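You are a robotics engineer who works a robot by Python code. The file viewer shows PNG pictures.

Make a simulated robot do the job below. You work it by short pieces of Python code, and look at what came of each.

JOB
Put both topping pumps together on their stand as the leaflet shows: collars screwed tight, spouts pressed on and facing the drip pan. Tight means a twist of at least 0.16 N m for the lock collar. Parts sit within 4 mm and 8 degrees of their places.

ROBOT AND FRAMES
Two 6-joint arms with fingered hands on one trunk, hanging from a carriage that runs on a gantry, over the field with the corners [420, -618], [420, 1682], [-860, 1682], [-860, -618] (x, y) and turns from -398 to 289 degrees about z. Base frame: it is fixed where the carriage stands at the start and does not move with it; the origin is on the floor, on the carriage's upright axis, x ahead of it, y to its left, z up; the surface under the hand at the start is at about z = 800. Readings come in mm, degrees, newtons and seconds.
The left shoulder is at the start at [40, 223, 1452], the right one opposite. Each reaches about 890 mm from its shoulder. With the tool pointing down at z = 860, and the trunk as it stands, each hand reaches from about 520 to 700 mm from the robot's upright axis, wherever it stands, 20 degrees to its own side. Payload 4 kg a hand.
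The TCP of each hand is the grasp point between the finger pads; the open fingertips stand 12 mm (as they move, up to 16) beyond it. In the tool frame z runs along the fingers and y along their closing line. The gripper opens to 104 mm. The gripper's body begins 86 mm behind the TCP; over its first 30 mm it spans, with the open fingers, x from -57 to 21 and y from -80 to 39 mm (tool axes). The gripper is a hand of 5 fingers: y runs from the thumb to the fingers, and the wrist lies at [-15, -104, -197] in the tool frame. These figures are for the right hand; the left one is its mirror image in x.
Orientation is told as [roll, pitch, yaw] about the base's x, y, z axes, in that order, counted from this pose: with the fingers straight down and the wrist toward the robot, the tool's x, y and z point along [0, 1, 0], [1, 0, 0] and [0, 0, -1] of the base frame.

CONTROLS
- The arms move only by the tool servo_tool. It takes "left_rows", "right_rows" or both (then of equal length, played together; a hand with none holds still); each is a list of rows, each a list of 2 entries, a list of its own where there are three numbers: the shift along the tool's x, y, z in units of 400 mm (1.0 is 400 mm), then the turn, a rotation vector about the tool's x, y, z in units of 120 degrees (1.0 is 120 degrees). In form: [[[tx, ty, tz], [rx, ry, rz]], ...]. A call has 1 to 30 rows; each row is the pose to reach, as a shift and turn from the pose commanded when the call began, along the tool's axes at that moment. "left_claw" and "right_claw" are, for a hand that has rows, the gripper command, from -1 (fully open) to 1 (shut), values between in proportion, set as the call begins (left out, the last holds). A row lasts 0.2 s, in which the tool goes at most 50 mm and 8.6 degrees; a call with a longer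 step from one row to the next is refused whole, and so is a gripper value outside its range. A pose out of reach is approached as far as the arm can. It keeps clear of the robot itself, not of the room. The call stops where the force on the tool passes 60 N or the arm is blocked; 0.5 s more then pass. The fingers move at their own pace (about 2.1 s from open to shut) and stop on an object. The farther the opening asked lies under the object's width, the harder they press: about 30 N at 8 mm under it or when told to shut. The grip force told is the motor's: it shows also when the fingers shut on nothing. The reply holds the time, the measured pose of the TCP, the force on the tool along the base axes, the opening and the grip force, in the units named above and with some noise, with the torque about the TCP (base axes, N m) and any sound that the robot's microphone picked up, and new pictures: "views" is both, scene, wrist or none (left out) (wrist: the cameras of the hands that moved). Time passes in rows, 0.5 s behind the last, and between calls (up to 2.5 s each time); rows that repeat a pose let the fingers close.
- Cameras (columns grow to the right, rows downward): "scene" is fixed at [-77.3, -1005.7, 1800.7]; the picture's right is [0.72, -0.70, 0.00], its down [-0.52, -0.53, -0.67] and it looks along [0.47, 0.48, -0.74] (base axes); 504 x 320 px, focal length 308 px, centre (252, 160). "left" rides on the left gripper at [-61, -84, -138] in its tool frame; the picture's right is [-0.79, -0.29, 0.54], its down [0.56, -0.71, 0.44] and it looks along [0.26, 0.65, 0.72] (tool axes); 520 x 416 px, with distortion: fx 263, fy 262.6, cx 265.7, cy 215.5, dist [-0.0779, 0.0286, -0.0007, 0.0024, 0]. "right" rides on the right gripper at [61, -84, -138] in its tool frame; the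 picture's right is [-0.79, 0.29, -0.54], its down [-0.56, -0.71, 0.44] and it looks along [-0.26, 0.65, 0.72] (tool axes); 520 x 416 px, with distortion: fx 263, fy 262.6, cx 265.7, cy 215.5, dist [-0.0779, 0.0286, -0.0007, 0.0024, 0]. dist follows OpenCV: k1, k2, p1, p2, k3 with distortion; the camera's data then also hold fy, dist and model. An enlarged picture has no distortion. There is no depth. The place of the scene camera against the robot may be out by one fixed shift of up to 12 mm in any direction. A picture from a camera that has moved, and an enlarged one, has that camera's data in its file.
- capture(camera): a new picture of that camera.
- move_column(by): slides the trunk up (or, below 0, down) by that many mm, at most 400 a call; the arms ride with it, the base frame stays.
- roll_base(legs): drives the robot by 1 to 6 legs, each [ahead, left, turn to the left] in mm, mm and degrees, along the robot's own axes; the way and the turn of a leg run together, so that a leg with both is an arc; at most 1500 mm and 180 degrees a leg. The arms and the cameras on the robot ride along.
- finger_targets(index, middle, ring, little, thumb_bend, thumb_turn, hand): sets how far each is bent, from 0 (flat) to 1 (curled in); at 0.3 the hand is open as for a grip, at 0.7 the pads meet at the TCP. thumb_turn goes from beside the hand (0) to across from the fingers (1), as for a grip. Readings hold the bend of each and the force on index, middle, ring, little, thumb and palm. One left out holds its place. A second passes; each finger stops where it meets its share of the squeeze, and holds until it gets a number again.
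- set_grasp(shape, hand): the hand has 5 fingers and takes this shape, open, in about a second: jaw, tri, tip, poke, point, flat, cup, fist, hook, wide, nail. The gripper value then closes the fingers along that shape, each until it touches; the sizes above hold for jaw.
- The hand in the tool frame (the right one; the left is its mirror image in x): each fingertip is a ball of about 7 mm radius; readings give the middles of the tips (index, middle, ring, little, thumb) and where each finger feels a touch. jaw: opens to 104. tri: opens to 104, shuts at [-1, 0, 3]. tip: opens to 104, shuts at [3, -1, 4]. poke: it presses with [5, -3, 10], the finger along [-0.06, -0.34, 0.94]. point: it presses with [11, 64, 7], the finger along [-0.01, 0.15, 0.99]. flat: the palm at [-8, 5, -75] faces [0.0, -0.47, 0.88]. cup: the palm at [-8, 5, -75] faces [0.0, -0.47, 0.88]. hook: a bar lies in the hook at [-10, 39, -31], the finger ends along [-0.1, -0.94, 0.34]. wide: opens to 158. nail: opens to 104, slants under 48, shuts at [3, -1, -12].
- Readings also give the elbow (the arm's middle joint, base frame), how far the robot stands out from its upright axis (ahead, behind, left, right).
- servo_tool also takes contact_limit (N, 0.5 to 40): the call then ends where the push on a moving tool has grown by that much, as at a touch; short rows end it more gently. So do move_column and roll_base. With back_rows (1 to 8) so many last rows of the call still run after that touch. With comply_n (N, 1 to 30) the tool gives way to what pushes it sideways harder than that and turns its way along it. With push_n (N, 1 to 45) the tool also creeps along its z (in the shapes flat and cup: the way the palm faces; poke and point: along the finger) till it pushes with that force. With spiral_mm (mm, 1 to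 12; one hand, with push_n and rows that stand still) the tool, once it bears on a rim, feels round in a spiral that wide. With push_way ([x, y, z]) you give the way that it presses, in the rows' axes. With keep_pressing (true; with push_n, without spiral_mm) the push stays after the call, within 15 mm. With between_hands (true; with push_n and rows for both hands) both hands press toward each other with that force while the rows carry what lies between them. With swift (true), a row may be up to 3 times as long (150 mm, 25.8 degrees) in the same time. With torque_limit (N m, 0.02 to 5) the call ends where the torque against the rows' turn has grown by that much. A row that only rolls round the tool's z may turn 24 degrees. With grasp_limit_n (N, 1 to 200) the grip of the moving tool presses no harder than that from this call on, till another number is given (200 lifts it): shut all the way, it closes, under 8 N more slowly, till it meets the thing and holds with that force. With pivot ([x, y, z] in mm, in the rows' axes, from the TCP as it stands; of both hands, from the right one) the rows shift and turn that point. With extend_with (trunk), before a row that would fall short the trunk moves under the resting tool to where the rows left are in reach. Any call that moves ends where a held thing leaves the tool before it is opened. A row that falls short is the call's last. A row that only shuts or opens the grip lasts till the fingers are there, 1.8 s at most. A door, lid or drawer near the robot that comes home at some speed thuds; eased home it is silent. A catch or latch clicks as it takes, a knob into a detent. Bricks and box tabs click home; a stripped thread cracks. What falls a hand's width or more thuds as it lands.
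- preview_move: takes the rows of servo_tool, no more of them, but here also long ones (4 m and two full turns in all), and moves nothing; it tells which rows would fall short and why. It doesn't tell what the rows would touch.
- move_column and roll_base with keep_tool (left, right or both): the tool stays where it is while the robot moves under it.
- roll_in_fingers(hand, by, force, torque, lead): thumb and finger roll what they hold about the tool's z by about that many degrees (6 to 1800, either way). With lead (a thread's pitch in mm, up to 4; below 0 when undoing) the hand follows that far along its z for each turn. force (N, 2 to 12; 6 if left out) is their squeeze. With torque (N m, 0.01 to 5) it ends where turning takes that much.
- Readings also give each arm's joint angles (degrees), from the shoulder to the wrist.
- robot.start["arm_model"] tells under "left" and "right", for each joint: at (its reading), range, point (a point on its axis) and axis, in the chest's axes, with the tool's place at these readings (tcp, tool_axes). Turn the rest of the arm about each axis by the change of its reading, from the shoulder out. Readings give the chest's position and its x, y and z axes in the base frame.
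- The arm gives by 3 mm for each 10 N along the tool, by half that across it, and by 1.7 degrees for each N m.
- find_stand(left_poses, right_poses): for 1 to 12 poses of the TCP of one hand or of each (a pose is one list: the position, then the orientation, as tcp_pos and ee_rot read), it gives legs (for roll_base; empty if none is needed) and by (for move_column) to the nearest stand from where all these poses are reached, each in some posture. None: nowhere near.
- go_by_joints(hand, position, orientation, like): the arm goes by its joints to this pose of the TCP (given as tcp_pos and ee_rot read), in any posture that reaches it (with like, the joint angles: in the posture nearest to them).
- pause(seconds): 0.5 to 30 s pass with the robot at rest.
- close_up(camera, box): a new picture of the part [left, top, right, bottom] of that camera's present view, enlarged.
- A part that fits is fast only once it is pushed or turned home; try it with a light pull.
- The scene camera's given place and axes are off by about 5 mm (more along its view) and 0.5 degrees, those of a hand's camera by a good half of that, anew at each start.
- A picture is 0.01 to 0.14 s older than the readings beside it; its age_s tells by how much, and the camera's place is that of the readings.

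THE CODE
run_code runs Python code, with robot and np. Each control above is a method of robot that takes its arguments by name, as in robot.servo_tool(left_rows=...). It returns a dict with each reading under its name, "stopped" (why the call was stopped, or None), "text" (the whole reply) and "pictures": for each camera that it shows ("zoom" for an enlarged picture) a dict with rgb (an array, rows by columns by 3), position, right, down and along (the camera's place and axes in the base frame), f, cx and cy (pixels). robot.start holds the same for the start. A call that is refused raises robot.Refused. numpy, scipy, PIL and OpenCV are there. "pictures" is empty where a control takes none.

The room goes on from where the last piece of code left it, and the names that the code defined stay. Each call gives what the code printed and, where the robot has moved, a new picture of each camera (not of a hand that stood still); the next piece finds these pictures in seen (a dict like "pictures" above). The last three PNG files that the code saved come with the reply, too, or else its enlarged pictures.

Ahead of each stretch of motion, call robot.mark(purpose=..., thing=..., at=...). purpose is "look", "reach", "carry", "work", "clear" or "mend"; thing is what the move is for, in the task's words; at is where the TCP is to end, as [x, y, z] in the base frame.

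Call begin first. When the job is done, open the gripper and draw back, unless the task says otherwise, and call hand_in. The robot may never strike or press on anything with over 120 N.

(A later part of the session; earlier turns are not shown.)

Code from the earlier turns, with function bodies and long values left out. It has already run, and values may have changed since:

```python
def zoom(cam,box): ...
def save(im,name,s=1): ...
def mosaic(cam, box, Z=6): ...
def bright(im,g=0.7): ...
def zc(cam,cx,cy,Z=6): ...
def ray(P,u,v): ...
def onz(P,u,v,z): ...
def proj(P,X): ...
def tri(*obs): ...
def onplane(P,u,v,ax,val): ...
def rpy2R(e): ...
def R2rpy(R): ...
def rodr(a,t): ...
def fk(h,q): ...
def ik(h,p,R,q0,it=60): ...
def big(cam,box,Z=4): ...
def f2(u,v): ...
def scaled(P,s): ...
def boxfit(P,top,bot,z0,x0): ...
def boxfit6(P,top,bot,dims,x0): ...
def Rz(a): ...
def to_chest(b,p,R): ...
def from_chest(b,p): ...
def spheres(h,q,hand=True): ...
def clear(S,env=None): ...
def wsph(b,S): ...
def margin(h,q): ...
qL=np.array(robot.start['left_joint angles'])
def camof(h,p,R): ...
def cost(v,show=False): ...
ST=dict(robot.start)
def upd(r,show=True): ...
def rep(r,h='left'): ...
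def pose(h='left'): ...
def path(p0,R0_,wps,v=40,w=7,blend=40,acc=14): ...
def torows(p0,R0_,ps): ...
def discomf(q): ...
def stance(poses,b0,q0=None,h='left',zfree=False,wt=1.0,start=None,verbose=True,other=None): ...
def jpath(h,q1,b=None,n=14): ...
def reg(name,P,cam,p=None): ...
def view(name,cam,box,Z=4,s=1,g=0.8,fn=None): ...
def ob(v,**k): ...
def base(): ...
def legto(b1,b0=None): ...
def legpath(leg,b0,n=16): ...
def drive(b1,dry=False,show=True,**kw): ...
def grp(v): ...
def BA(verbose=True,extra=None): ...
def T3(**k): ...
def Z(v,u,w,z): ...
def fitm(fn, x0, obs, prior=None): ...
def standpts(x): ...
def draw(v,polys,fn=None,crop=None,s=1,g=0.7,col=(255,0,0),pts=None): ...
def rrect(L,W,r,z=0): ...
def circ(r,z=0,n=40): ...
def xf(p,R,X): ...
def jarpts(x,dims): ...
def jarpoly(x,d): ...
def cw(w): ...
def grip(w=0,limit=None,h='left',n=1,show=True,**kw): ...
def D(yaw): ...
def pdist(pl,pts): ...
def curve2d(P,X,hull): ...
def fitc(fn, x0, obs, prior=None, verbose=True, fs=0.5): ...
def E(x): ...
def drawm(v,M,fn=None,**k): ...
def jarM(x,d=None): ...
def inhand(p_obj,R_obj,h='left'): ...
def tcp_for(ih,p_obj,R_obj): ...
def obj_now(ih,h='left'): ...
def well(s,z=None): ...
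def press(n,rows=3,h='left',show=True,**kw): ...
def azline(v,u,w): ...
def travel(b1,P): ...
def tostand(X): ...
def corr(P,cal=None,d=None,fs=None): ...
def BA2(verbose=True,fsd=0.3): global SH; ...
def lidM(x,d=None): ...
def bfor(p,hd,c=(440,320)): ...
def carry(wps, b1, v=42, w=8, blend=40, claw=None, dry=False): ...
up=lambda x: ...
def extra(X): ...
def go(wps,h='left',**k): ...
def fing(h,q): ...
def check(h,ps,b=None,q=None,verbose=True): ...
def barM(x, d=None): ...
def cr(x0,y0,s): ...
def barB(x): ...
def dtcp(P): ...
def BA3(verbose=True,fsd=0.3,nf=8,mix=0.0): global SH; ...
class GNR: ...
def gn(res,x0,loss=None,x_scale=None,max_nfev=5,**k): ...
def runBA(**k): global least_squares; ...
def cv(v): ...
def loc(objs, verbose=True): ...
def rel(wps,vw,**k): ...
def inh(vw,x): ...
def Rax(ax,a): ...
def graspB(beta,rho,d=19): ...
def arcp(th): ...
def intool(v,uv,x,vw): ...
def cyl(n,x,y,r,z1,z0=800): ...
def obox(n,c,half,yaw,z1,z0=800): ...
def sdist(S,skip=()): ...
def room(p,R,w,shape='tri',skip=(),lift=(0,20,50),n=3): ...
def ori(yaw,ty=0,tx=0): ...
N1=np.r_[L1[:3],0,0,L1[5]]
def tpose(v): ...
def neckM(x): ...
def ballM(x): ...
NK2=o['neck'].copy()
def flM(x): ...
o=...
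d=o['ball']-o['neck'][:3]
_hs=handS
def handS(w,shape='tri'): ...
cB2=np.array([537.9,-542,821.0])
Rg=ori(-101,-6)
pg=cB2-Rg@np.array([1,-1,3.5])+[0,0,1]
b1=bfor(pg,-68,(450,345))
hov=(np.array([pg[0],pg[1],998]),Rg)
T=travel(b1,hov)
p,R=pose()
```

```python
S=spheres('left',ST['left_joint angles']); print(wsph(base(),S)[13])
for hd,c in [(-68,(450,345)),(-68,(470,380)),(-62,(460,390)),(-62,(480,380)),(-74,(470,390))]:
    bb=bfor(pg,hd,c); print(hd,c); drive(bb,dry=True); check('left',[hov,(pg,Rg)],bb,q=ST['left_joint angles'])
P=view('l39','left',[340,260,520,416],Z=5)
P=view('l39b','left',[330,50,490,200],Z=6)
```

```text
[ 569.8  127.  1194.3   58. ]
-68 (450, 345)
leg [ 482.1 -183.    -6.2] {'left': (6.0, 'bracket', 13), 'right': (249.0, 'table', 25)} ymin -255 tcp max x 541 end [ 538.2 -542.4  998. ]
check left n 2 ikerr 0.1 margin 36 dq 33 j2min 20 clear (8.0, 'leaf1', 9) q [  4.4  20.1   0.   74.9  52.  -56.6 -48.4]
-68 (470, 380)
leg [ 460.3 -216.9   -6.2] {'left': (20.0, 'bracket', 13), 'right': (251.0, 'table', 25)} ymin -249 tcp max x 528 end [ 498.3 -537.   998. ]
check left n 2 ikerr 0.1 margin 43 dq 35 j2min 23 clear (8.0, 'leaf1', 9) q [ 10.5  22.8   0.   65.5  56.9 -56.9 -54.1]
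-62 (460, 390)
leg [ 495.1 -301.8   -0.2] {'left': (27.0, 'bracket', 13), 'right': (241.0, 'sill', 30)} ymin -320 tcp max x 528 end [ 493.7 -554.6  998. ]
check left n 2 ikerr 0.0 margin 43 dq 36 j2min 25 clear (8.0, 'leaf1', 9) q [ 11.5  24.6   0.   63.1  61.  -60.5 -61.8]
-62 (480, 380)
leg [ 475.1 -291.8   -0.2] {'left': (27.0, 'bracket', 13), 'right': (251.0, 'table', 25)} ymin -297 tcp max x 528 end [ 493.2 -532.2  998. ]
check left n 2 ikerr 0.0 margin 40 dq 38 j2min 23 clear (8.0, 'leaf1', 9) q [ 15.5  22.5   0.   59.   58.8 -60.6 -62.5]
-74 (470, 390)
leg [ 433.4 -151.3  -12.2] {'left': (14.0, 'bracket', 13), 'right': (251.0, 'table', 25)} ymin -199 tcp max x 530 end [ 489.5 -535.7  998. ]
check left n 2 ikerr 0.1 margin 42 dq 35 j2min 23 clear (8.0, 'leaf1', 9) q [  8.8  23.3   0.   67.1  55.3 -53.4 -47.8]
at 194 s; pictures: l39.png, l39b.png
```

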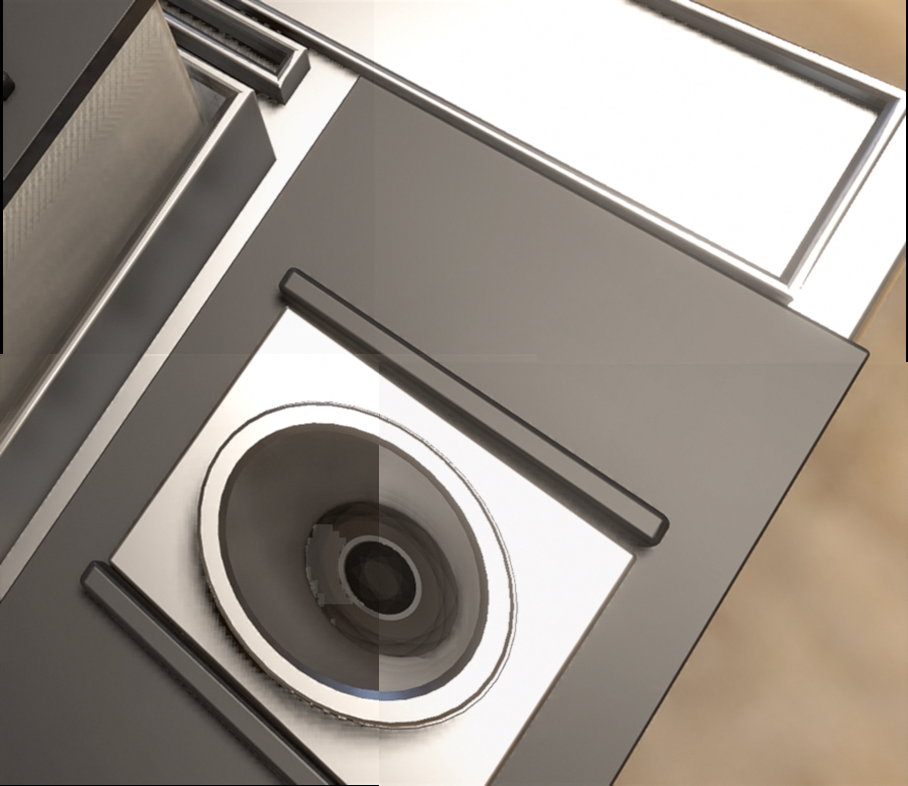

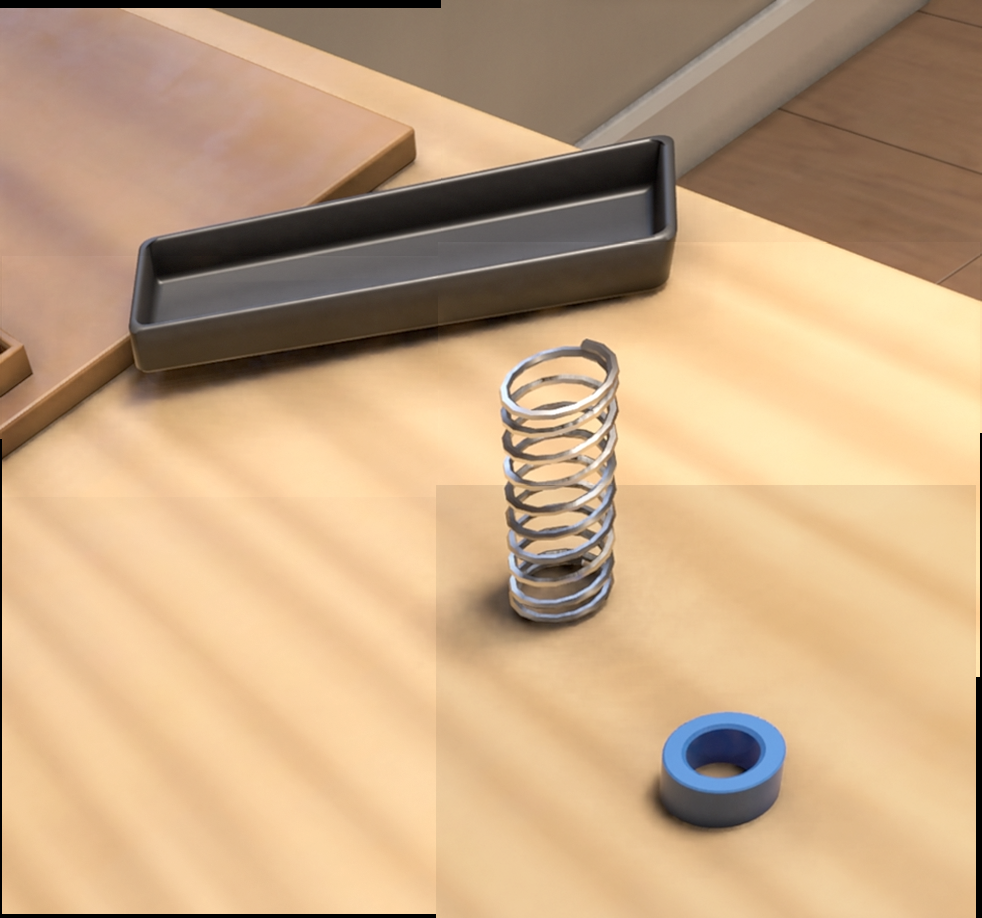

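```python
b1=bfor(pg,-67,(470,375))
drive(b1)
p,R=pose()
r=go([(np.array([pg[0]+4,pg[1],975]),Rg),(np.array([pg[0]+4,pg[1],pg[2]+62]),Rg)],v=26,blend=25,acc=10)
P=view('l40','left',[200,170,400,370],Z=5)
P=view('r40','right',[90,130,220,260],Z=6)
```

```text
leg [ 464.7 -224.4   -5.2] {'left': (20.0, 'bracket', 13), 'right': (251.0, 'table', 25)} ymin -257 tcp max x 528 end [ 502.8 -535.7  998. ]
t 196.7 stop: None
  left [490.7, -532.0, 997.9] [-5.8, 0.0, -100.0] F [0.1, 0.6, 0.8] T [-0.02, 0.01, 0.01] w 28.1 g 0.0 ff [0.0, 0.1, 0.0, 0.0, 0.0, 0.0]
t 199.4 stop: None
  left [540.7, -539.9, 887.0] [-6.0, 0.0, -101.0] F [-0.2, 0.5, 0.1] T [-0.02, 0.0, -0.03] w 28.1 g 0.1 ff [0.1, 0.0, 0.0, 0.0, 0.0, 0.1]
  | left joints allow a turn about the tool's z of: [50.0, -180.0]
   err [-0.4  3.  -0.6] ang 0.00
at 199 s; pictures: scene, right, left, l40.png, r40.png
```

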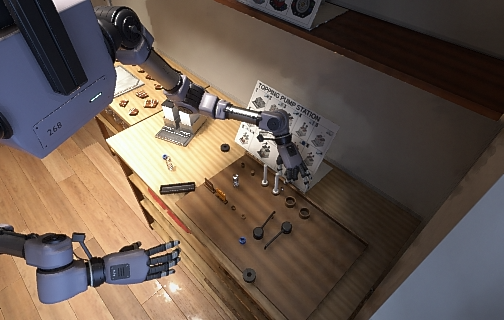

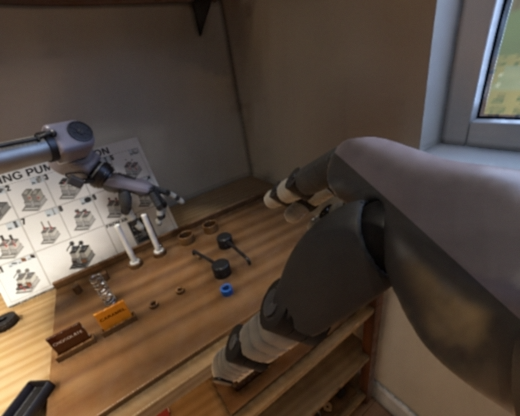

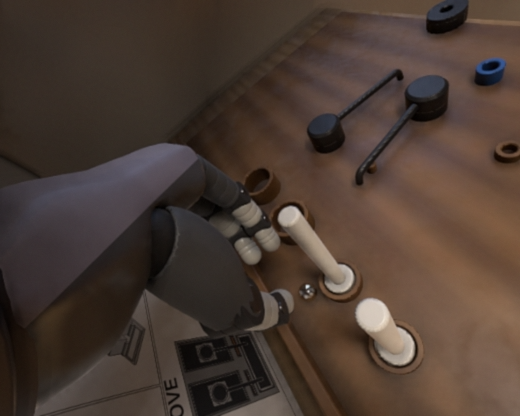

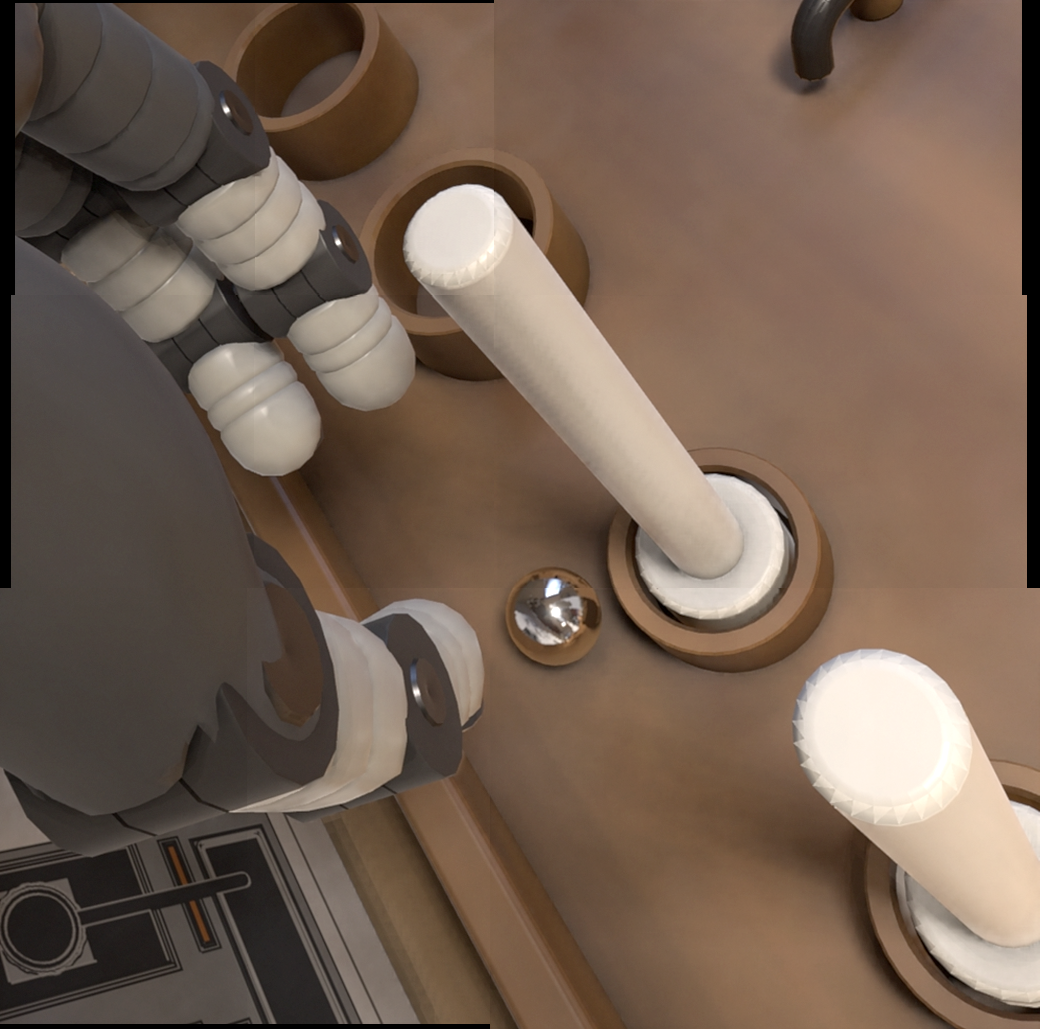

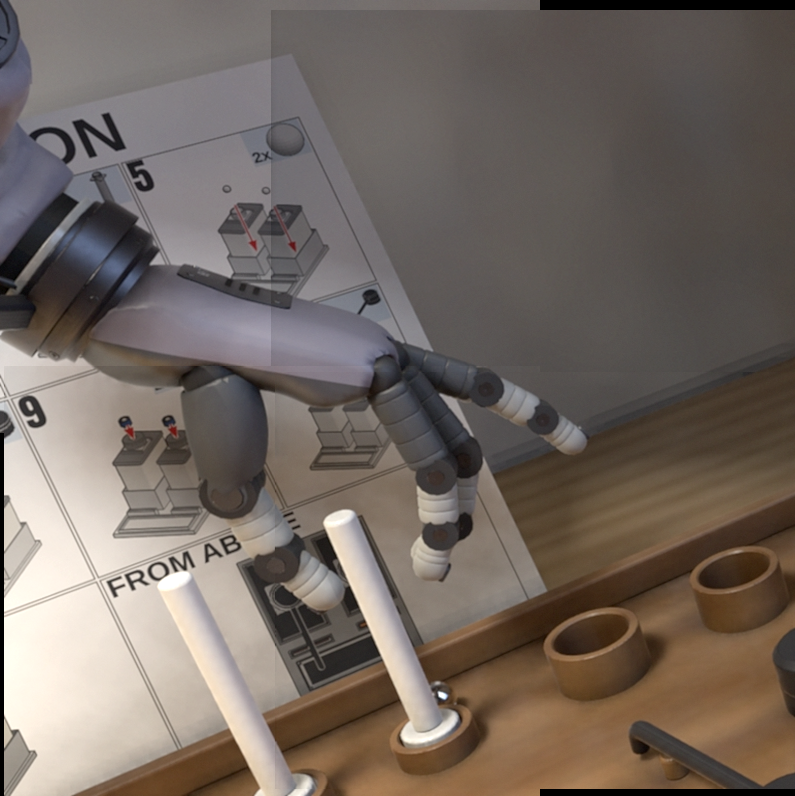

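```python
o=loc(dict(ball=dict(fn=ballM,x=cB2,sd=[5,5,0.5],obs=[('l40','Pc',(554,616)),('r40','Pc',(441,693))]),
 rod2=dict(fn=ballM,x=np.array([510.3,-532.7,926]),obs=[('l40','Pc',(455,231)),('r40','Pc',(340,516))]),
 rod1=dict(fn=ballM,x=np.array([510.1,-472.8,926]),obs=[('l40','Pc',(878,728)),('r40','Pc',(175,578))]),
 h2=dict(fn=ballM,x=np.array([510.3,-532.7,826]),obs=[('l40','Pc',(710,546)),('r40','Pc',(429,724))])))
pt,Rt=tpose('l40'); print(pt,pose()[0])
cB2=o['ball']
cyl('rod2',*o['rod2'][:2],6,926); cyl('rod1',*o['rod1'][:2],6,926); cyl('h2',*o['h2'][:2],17.5,824)
pg=cB2-Rg@np.array([1,-1,3.5])+[0,0,1]; print(pg,room(pg,Rg,28,'trif',lift=(0,10,20,40,60)))
```

```text
big res ball r40 Pc [-1.2  2.4]
ball [537.32, -542.0, 820.96] sd [0.86, 0.82, 0.48]
rod2 [509.76, -533.0, 927.4] sd [0.79, 0.9, 0.86]
rod1 [509.57, -473.02, 927.83] sd [0.76, 0.69, 1.02]
h2 [509.74, -532.3, 826.44] sd [0.84, 0.84, 1.14]
[ 541.7 -541.4  887.7] [ 540.7 -539.9  887. ]
[ 536.5 -542.9  825.5] [(7.8, 'h2'), (8.9, 'rail'), (9.7, 'bh1')]
at 199 s; pictures: none, as the robot has not moved
```

```python
pg=pg+[0,0,0.3]
r=rel([(pg+[1,0,25],Rg),(pg,Rg)],'l40',v=8,contact_limit=2.5,blend=15)
P=view('l41','left',[215,205,345,335],Z=6,s=1.3)
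```

```text
t 202.2 stop: None
  left [536.3, -544.1, 826.2] [-6.0, -0.1, -101.0] F [0.0, -0.9, 0.5] T [-0.01, 0.0, -0.01] w 28.1 g 0.1 ff [0.0, 0.0, 0.0, 0.0, 0.0, 0.0]
  | left joints allow a turn about the tool's z of: [30.0, -150.0]
   err [ 0.8 -2.7  1. ] ang 0.16
at 202 s; pictures: scene, left, l41.png
```

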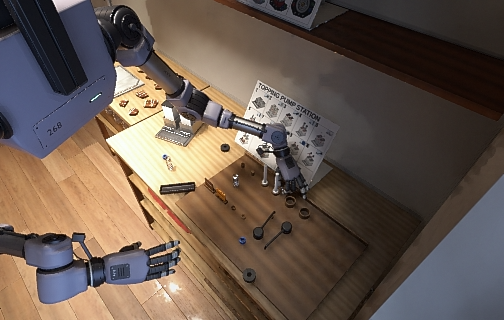

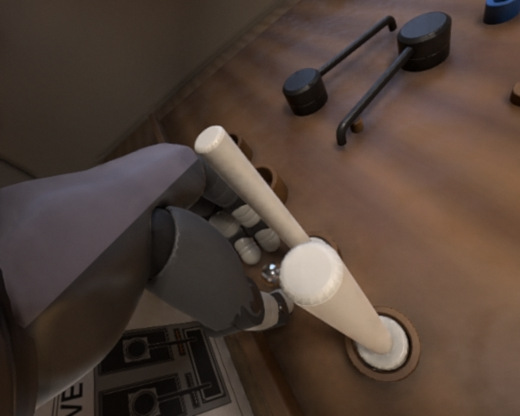

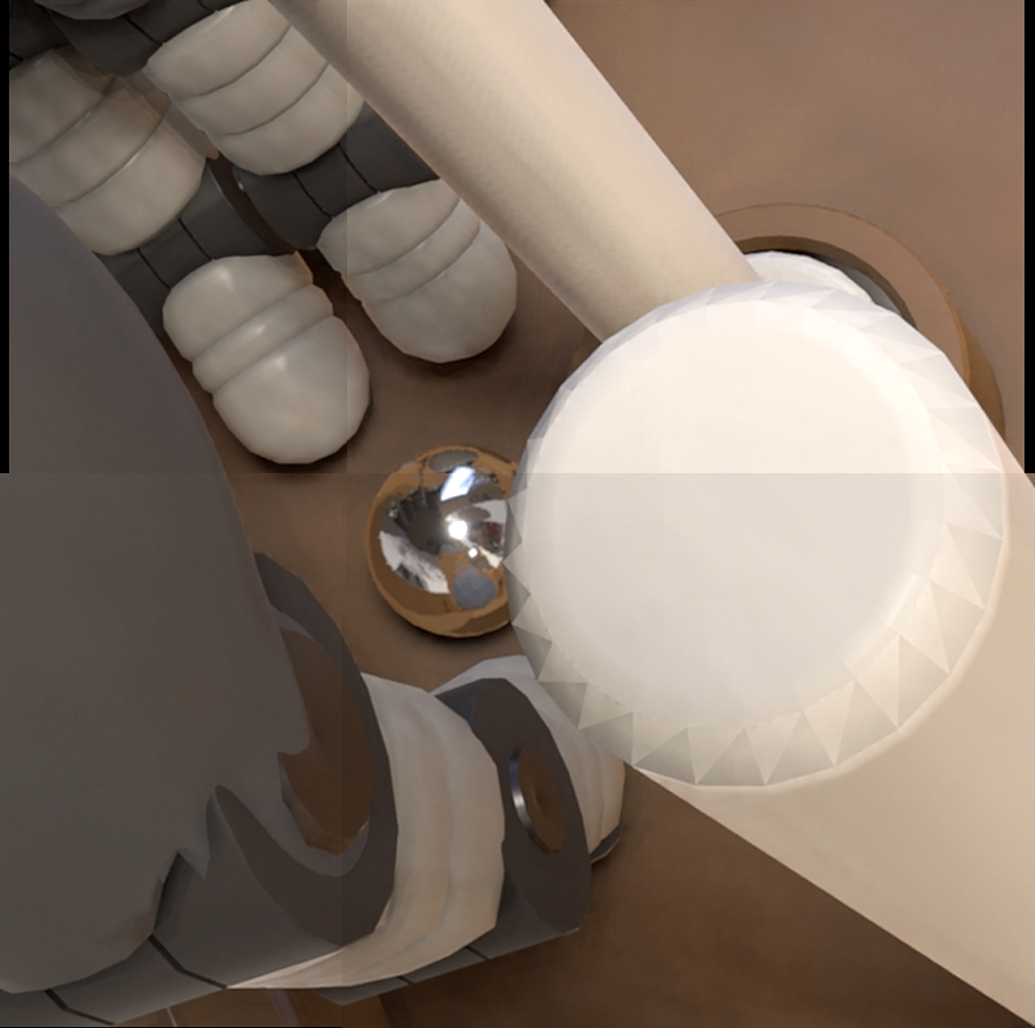

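```python
pt,Rt=tpose('l41'); X=Z('l41',463,541,821); bt=Rt.T@(X-pt); print(bt)
assert abs(bt[0]-1)<2.2 and abs(bt[1])<4.5
r=upd(robot.finger_targets(hand='left',index=.7,middle=.7,thumb_bend=.7)); print(r['left_bend'],r['left_fingertips'])
P=view('l42','left',[215,205,345,335],Z=6,s=1.3)
```

```text
[-0.2 -2.6  4.8]
t 203.4 stop: None
  left [538.1, -543.3, 826.7] [-5.9, 0.0, -101.0] F [-0.5, -0.8, 4.0] T [-0.08, -0.05, -0.01] w 9.6 g 8.9 ff [3.7, 6.2, 0.0, 0.0, 7.3, 0.0]
  | left_touch: [[-5.6, 12.6, 6.2], [9.8, 9.7, 9.6], -, -, [-3.4, -1.6, 4.3]]
[0.6, 0.65, 0.05, 0.0, 0.71, 1.0] [[-7.5, 16.9, 5.5], [10.2, 12.2, 6.5], [33.9, 91.8, -17.6], [58.8, 74.9, -35.1], [-3.5, -6.9, 2.0]]
at 203 s; pictures: scene, left, l42.png
```

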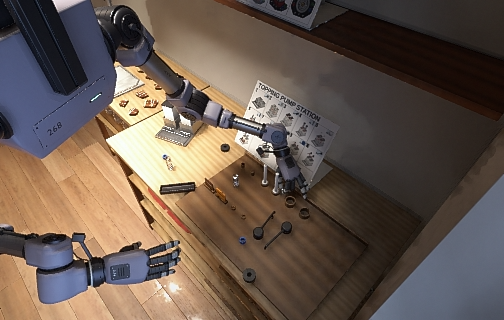

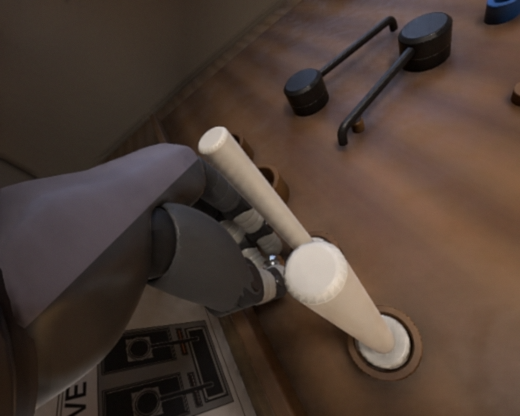

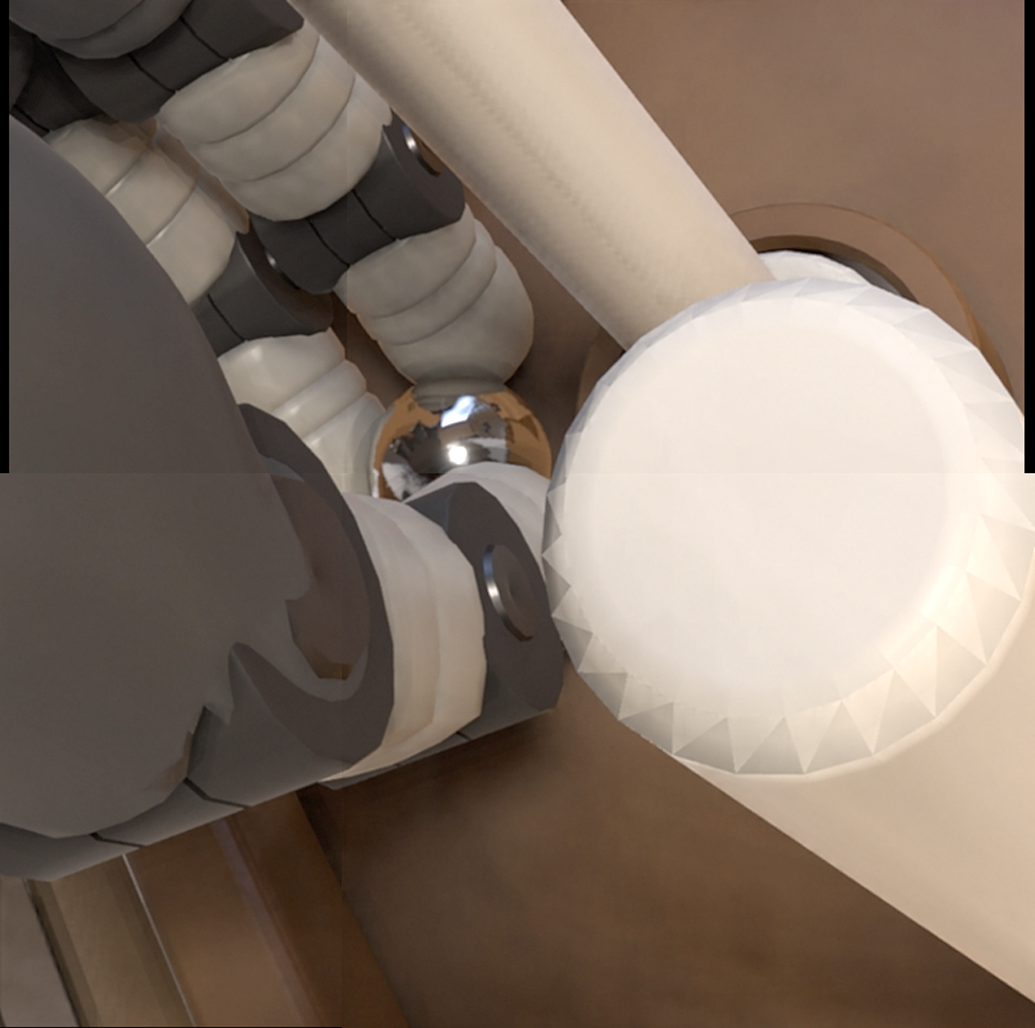

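```python
tgt=np.array([N1[0],N1[1],958.5+10]); Rd=ori(-72)
robot.mark(purpose='carry',thing='second ball',at=[float(v) for v in tgt+[0,0,6]])
b1=bfor(tgt,-66,(455,350)); hov=(tgt+[0,0,34],Rd); T=travel(b1,hov); print(b1,T[0],R2rpy(T[1]))
p,R=pose()
r=go([(p+[3,0,40],R),(p+[3,0,135],R),T],v=26,w=7,acc=7,blend=22)
print(r['left_bend'],r['left_fingertips'])
assert r['left_gripper_force']>3
drive(b1,dry=True)
P=view('l43','left',[225,215,312,302],Z=6,s=2)
```

```text
[ -15.3  379.8  -66.  1453. ] [ 497.8 -535.9 1002.5] [  0.    0.  -73.5]
t 204.9 stop: stopped in row 6 (left hand): the held thing left the tool; the commanded pose is now the measured one
  left [539.4, -543.2, 885.3] [-5.8, 0.1, -101.0] F [0.2, -0.5, 0.1] T [-0.01, 0.04, 0.0] w 5.6 g 0.0 ff [0.0, 0.0, 0.1, 0.1, 0.0, 0.0]
  | left joints allow a turn about the tool's z of: [50.0, -180.0]
  | stopped in row 6 (left hand): the held thing left the tool; the commanded pose is now the measured one
   err [  41.6   -7.3 -117.2] ang 28.06
[0.63, 0.68, 0.05, 0.0, 0.7, 1.0] [[-6.9, 12.9, 4.8], [9.9, 7.8, 4.9], [33.9, 91.8, -17.6], [58.8, 74.9, -35.1], [-2.0, -5.7, 1.7]]
Traceback (most recent call last):
  File "code117", line 7, in <module>
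    assert r['left_gripper_force']>3
           ^^^^^^^^^^^^^^^^^^^^^^^^^
AssertionError
at 205 s; pictures: scene, left
```

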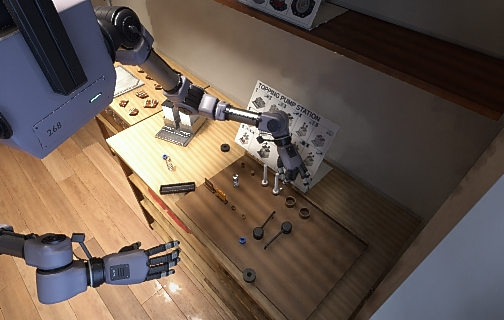

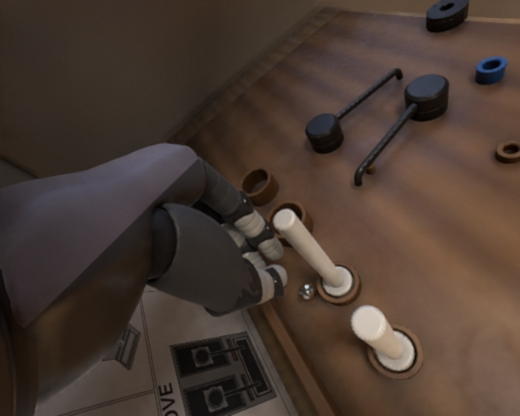

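```python
P=view('l43','left',[200,170,400,370],Z=5)
P=view('r43','right',[90,130,220,260],Z=6)
for yaw in (-98,-103):
  for ty in (-3,-6):
    for tx in (0,-5,-9):
        R=ori(yaw,ty,tx); p=cB2-R@np.array([1,0,3.5])
        tips=np.array([[-7.3,15,4.5],[9.9,11.7,6.4],[-2.7,-9.7,2.6],[-6.6,19.3,3.6],[10.5,19.6,3.2],[0,-23,2.6]])
        print(yaw,ty,tx,np.round(xf(p,R,tips)[:,2]-821,1),room(p,R,28,'trif',lift=(0,10,20,40,60,80),n=4))
```

```text
-98 -3 0 [-0.6 -3.4  1.1  0.3 -0.2  0.9] [(5.0, 'rod2'), (7.1, 'rail'), (7.5, 'h2'), (10.2, 'bh1')]
-98 -3 -5 [ 0.7 -2.4  0.2  1.9  1.5 -1.1] [(5.3, 'rod2'), (7.4, 'h2'), (11.8, 'bh1'), (13.2, 'rail')]
-98 -3 -9 [ 1.8 -1.5 -0.5  3.3  2.8 -2.7] [(4.3, 'rod2'), (7.2, 'h2'), (13.3, 'rail'), (13.4, 'bh1')]
-98 -6 0 [-0.2 -3.9  1.2  0.7 -0.7  1. ] [(5.0, 'rail'), (7.5, 'h2'), (10.3, 'rod2'), (10.4, 'bh1')]
-98 -6 -5 [ 1.1 -2.8  0.4  2.3  1.  -1. ] [(7.3, 'h2'), (9.9, 'rod2'), (12.0, 'rail'), (12.1, 'bh1')]
-98 -6 -9 [ 2.2 -2.  -0.3  3.7  2.3 -2.6] [(7.1, 'h2'), (8.5, 'rod2'), (12.7, 'rail'), (13.7, 'bh1')]
-103 -3 0 [-0.6 -3.4  1.1  0.3 -0.2  0.9] [(5.3, 'rod2'), (6.3, 'h2'), (10.6, 'bh1'), (12.5, 'rail')]
-103 -3 -5 [ 0.7 -2.4  0.2  1.9  1.5 -1.1] [(5.0, 'rod2'), (6.4, 'h2'), (12.2, 'bh1'), (12.9, 'rail')]
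-103 -3 -9 [ 1.8 -1.5 -0.5  3.3  2.8 -2.7] [(4.0, 'rod2'), (6.3, 'h2'), (11.9, 'rail'), (13.8, 'bh1')]
-103 -6 0 [-0.2 -3.9  1.2  0.7 -0.7  1. ] [(6.3, 'h2'), (10.6, 'rail'), (10.6, 'rod2'), (10.7, 'bh1')]
-103 -6 -5 [ 1.1 -2.8  0.4  2.3  1.  -1. ] [(6.4, 'h2'), (9.7, 'rod2'), (12.3, 'rail'), (12.4, 'bh1')]
-103 -6 -9 [ 2.2 -2.  -0.3  3.7  2.3 -2.6] [(6.4, 'h2'), (8.4, 'rod2'), (11.2, 'rail'), (14.0, 'bh1')]
at 205 s; pictures: l43.png, r43.png
```

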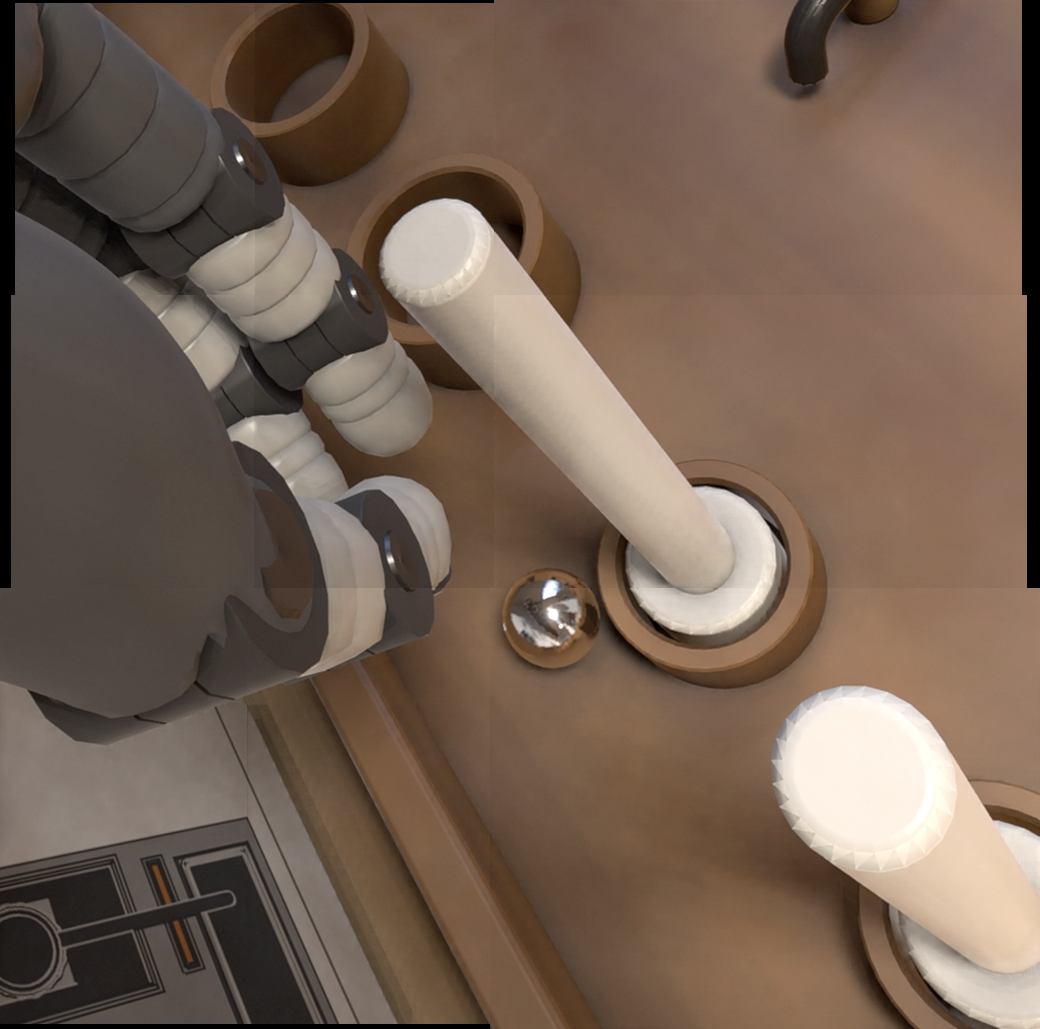

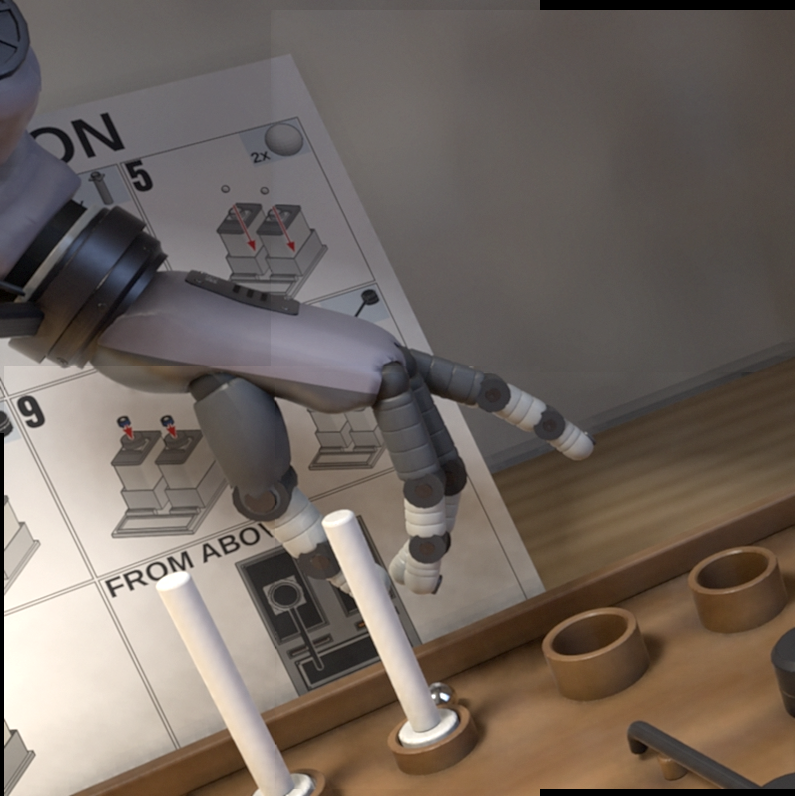

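```python
o=loc(dict(ball=dict(fn=ballM,x=cB2,sd=[5,5,0.5],obs=[('l43','Pc',(551,618))]),
 rod2=dict(fn=ballM,x=np.array([509.8,-533,927.4]),sd=[1,1,1],obs=[('l43','Pc',(435,247)),('r43','Pc',(338,516))]),
 rod1=dict(fn=ballM,x=np.array([509.6,-473,927.6]),sd=[1,1,1],obs=[('l43','Pc',(859,767)),('r43','Pc',(174,578))]),
 h2=dict(fn=ballM,x=np.array([509.7,-532.3,826.4]),sd=[.3,.3,.3],obs=[('l43','Pc',(701,560)),('r43','Pc',(429,724))])))
cB2=o['ball']; Rg=ori(-100,-5,-4); pg=cB2-Rg@np.array([0.5,-0.5,3.5])
print(pg,room(pg,Rg,27,'trif',lift=(0,10,20,40,60)))
robot.mark(purpose='mend',thing='second ball',at=[float(v) for v in pg])
r=upd(robot.finger_targets(hand='left',index=.605,middle=.605,thumb_bend=.6)); print(r['left_bend'],r['left_fingertips'])
r=rel([(pg+[1,0,25],Rg),(pg+[0,0,-1.5],Rg)],'l43',v=8,contact_limit=3,blend=15); print(r['left_fingertips'])
P=view('l44','left',[215,205,345,335],Z=6,s=1.3)
```

```text
ball [535.23, -542.53, 820.96] sd [0.51, 0.56, 0.5]
rod2 [509.75, -532.75, 927.4] sd [0.42, 0.51, 0.57]
rod1 [509.72, -473.17, 927.77] sd [0.41, 0.38, 0.65]
h2 [509.8, -532.35, 826.38] sd [0.28, 0.27, 0.29]
[ 535.  -542.7  824.5] [(5.8, 'h2'), (7.6, 'rod2'), (10.5, 'bh1')]
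t 206.2 stop: None
  left [539.6, -542.9, 884.9] [-5.7, 0.0, -101.2] F [-0.9, -0.8, 0.0] T [-0.02, 0.01, 0.01] w 28.4 g 0.1 ff [0.0, 0.0, 0.0, 0.0, 0.0, 0.0]
[0.58, 0.6, 0.05, 0.0, 0.49, 1.0] [[-7.1, 21.6, 4.7], [9.9, 20.6, 4.1], [33.9, 91.8, -17.6], [58.8, 74.9, -35.1], [1.6, -21.7, 2.5]]
t 209.4 stop: stopped in row 8 (left hand): the force on the tool changed by as much as was asked; the commanded pose now lies on the row's line, as far along as the tool got
  left [534.8, -542.9, 826.4] [-5.1, -3.9, -99.6] F [-0.1, -0.2, -0.3] T [0.03, 0.03, 0.01] w 26.9 g 0.2 ff [0.0, 0.0, 0.0, 0.0, 0.8, 0.1]
  | left_touch: [-, -, -, -, [-3.1, -23.5, 12.1]]
  | left joints allow a turn about the tool's z of: [30.0, -160.0]
  | stopped in row 8 (left hand): the force on the tool changed by as much as was asked; the commanded pose now lies on the row's line, as far along as the tool got
   err [-0.6 -0.7  3.3] ang 0.24
[[-6.5, 20.2, 4.5], [9.9, 20.6, 4.1], [33.9, 91.8, -17.6], [58.8, 74.9, -35.1], [0.4, -20.8, 3.9]]
at 209 s; pictures: scene, left, l44.png
```

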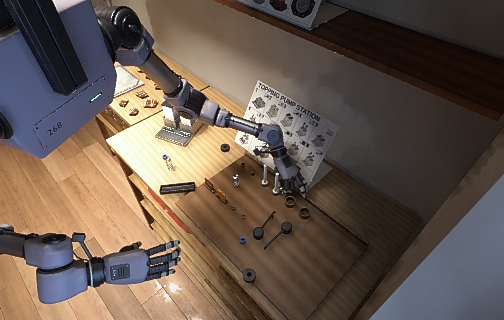

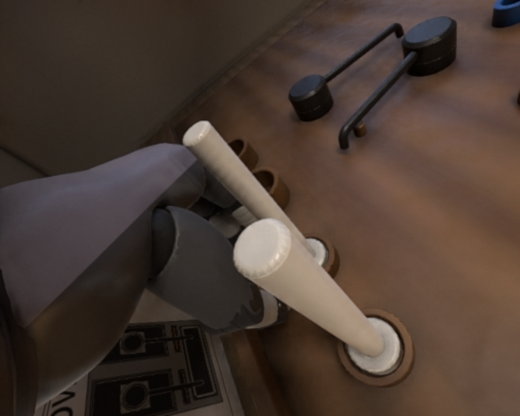

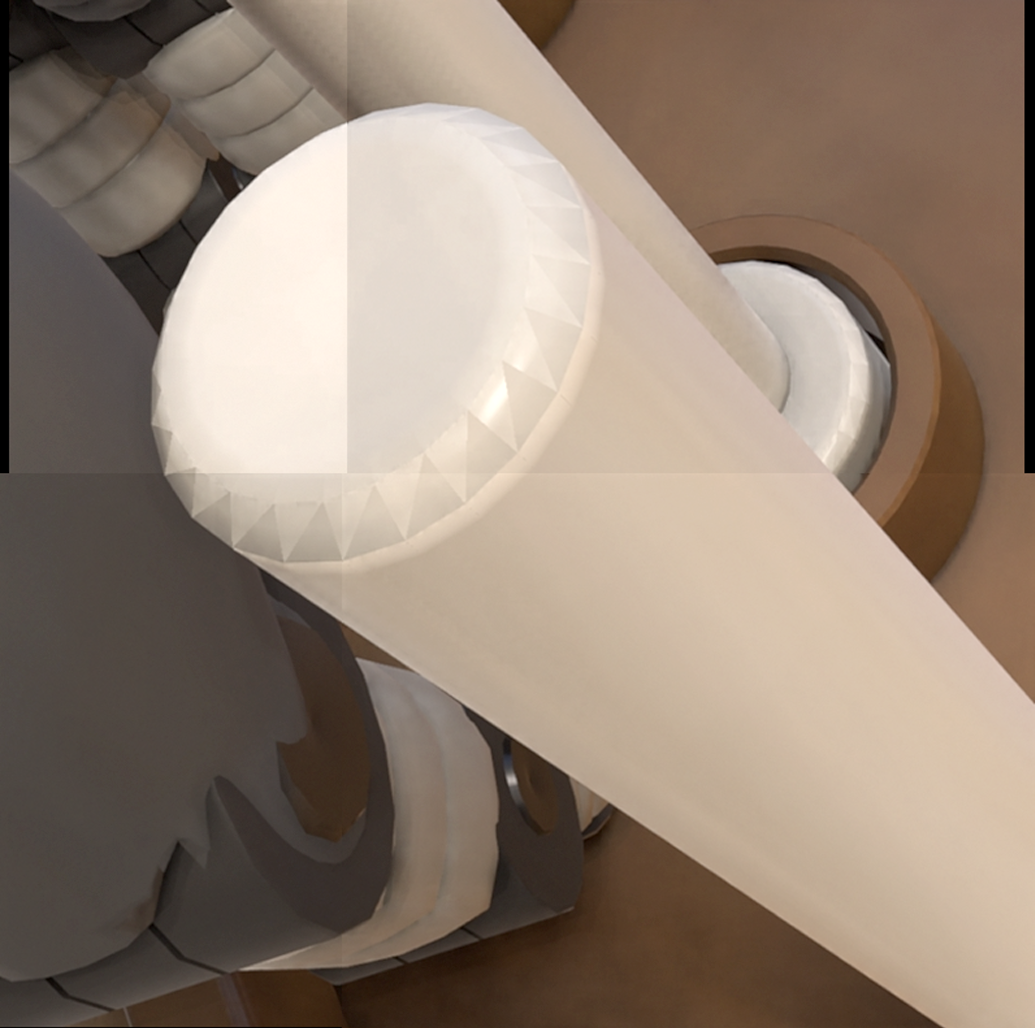

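```python
r=press(4,rows=4); print(r['left_fingertips'])
r=upd(robot.finger_targets(hand='left',index=.71,middle=.71,thumb_bend=.685)); print(r['left_bend'],r['left_fingertips'])
p,R=pose(); print(xf(p,R,np.array(r['left_fingertips']))[[0,1,4]])
P=view('r45','right',[140,215,185,260],Z=6,s=2)
P=view('s45','scene',[270,165,320,215],Z=6,s=2)
```

```text
t 210.4 stop: None
  left [535.5, -543.7, 823.4] [-4.8, -3.8, -99.6] F [0.0, 0.8, 4.9] T [0.11, -0.01, 0.0] w 26.2 g 2.1 ff [0.0, 0.1, 0.0, 0.0, 4.8, 0.0]
  | left_touch: [-, -, -, -, [0.5, -23.0, 12.0]]
  | left joints allow a turn about the tool's z of: [30.0, -160.0]
[[-6.5, 20.2, 4.5], [9.9, 20.6, 4.1], [33.9, 91.8, -17.6], [58.8, 74.9, -35.1], [0.4, -20.8, 3.9]]
t 211.7 stop: None
  left [535.8, -543.5, 823.3] [-4.8, -3.8, -99.6] F [-0.4, 1.4, 4.1] T [0.07, 0.02, 0.03] w 14.2 g 2.4 ff [0.7, 0.1, 0.1, 0.0, 4.9, 0.0]
  | left_touch: [[-4.4, 4.7, 4.6], -, -, -, [-2.5, -17.9, 11.0]]
[0.67, 0.71, 0.05, 0.0, 0.49, 1.0] [[-5.9, 11.4, 3.8], [9.9, 5.9, 2.1], [33.9, 91.8, -17.6], [58.8, 74.9, -35.1], [-0.6, -18.4, 3.1]]
[[ 527.8 -553.9  820.8]
 [ 544.3 -551.1  820.8]
 [ 538.  -525.5  819. ]]
at 212 s; pictures: scene, left, r45.png, s45.png
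```

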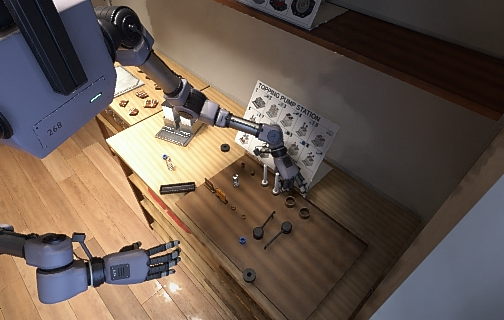

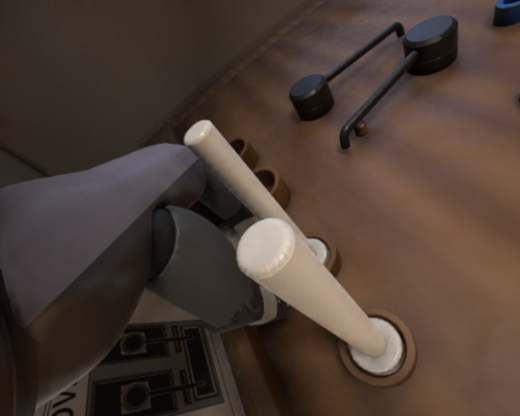

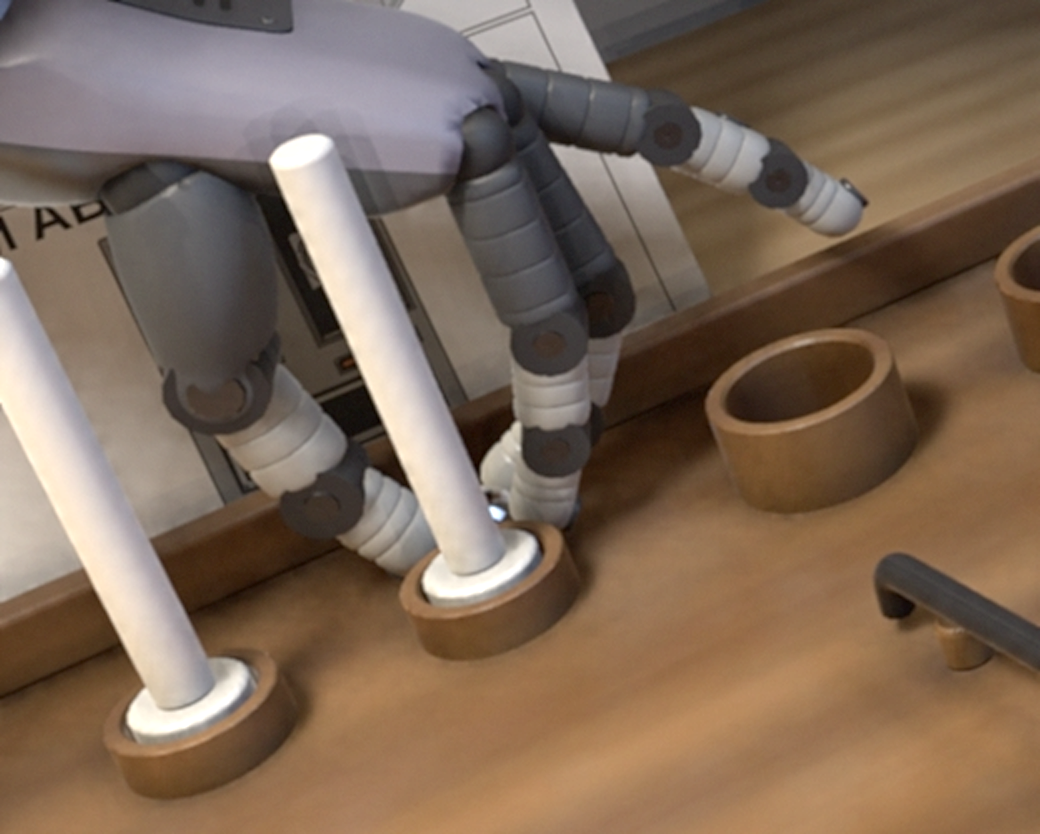

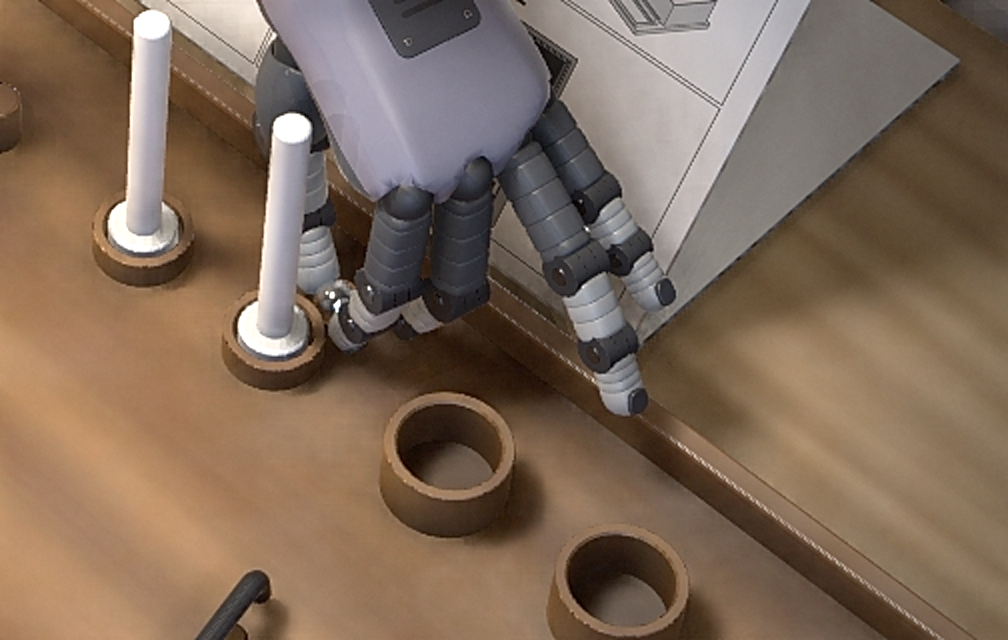

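```python
r=upd(robot.finger_targets(hand='left',thumb_bend=.675)); print(r['left_bend'],r['left_fingertips'])
p,R=pose(); print(xf(p,R,np.array(r['left_fingertips']))[[0,1,4]])
```

```text
t 213.5 stop: None
  left [535.5, -544.0, 825.4] [-4.8, -3.8, -99.6] F [0.6, -0.5, 4.3] T [0.11, 0.0, 0.02] w 12.7 g 3.9 ff [1.5, 0.0, 0.1, 0.0, 6.4, 0.1]
  | left_touch: [[-4.1, 0.9, 3.7], -, -, -, [-0.6, -21.9, 9.9]]
[0.71, 0.71, 0.05, 0.0, 0.5, 1.0] [[-5.6, 5.8, 4.1], [9.7, 4.6, 2.1], [33.9, 91.8, -17.6], [58.8, 74.9, -35.1], [1.1, -20.9, 2.6]]
[[ 528.7 -549.   822.2]
 [ 544.1 -550.3  822.8]
 [ 539.8 -523.8  821.3]]
at 214 s; pictures: scene
```

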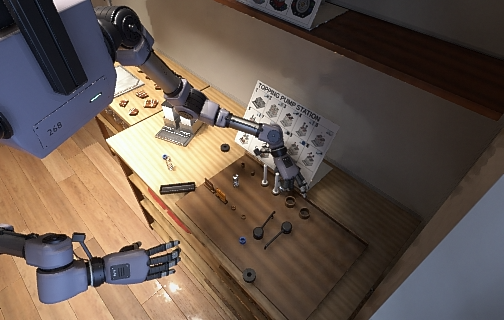

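```python
p,R=pose()
r=upd(robot.servo_tool(left_rows=[[list(R.T@np.array([0,0,d])/400),[0,0,0]] for d in (1,2,3,3,3,3)])); print(r['left_bend'],r['left_fingertips'])
p,R=pose(); print(xf(p,R,np.array(r['left_fingertips']))[[0,1,4]])
P=view('r45','right',[140,215,185,260],Z=6,s=2)
P=view('s45','scene',[275,175,305,205],Z=6,s=2)
```

```text
t 215.3 stop: None
  left [535.0, -542.8, 828.0] [-4.9, -4.0, -99.7] F [0.3, -0.3, -0.5] T [0.03, 0.01, 0.05] w 13.7 g 0.7 ff [0.6, 0.0, 0.0, 0.0, 0.2, 0.0]
  | left_touch: [[-11.0, 2.3, 5.8], -, -, -, -]
  | left joints allow a turn about the tool's z of: [30.0, -160.0]
[0.71, 0.71, 0.05, 0.0, 0.48, 1.0] [[-5.8, 3.9, 3.3], [9.7, 4.6, 2.1], [33.9, 91.8, -17.6], [58.8, 74.9, -35.1], [1.1, -24.6, 3.3]]
[[ 528.3 -545.8  825.5]
 [ 543.5 -549.1  825.4]
 [ 539.9 -519.   822.9]]
at 216 s; pictures: scene, r45.png, s45.png
```

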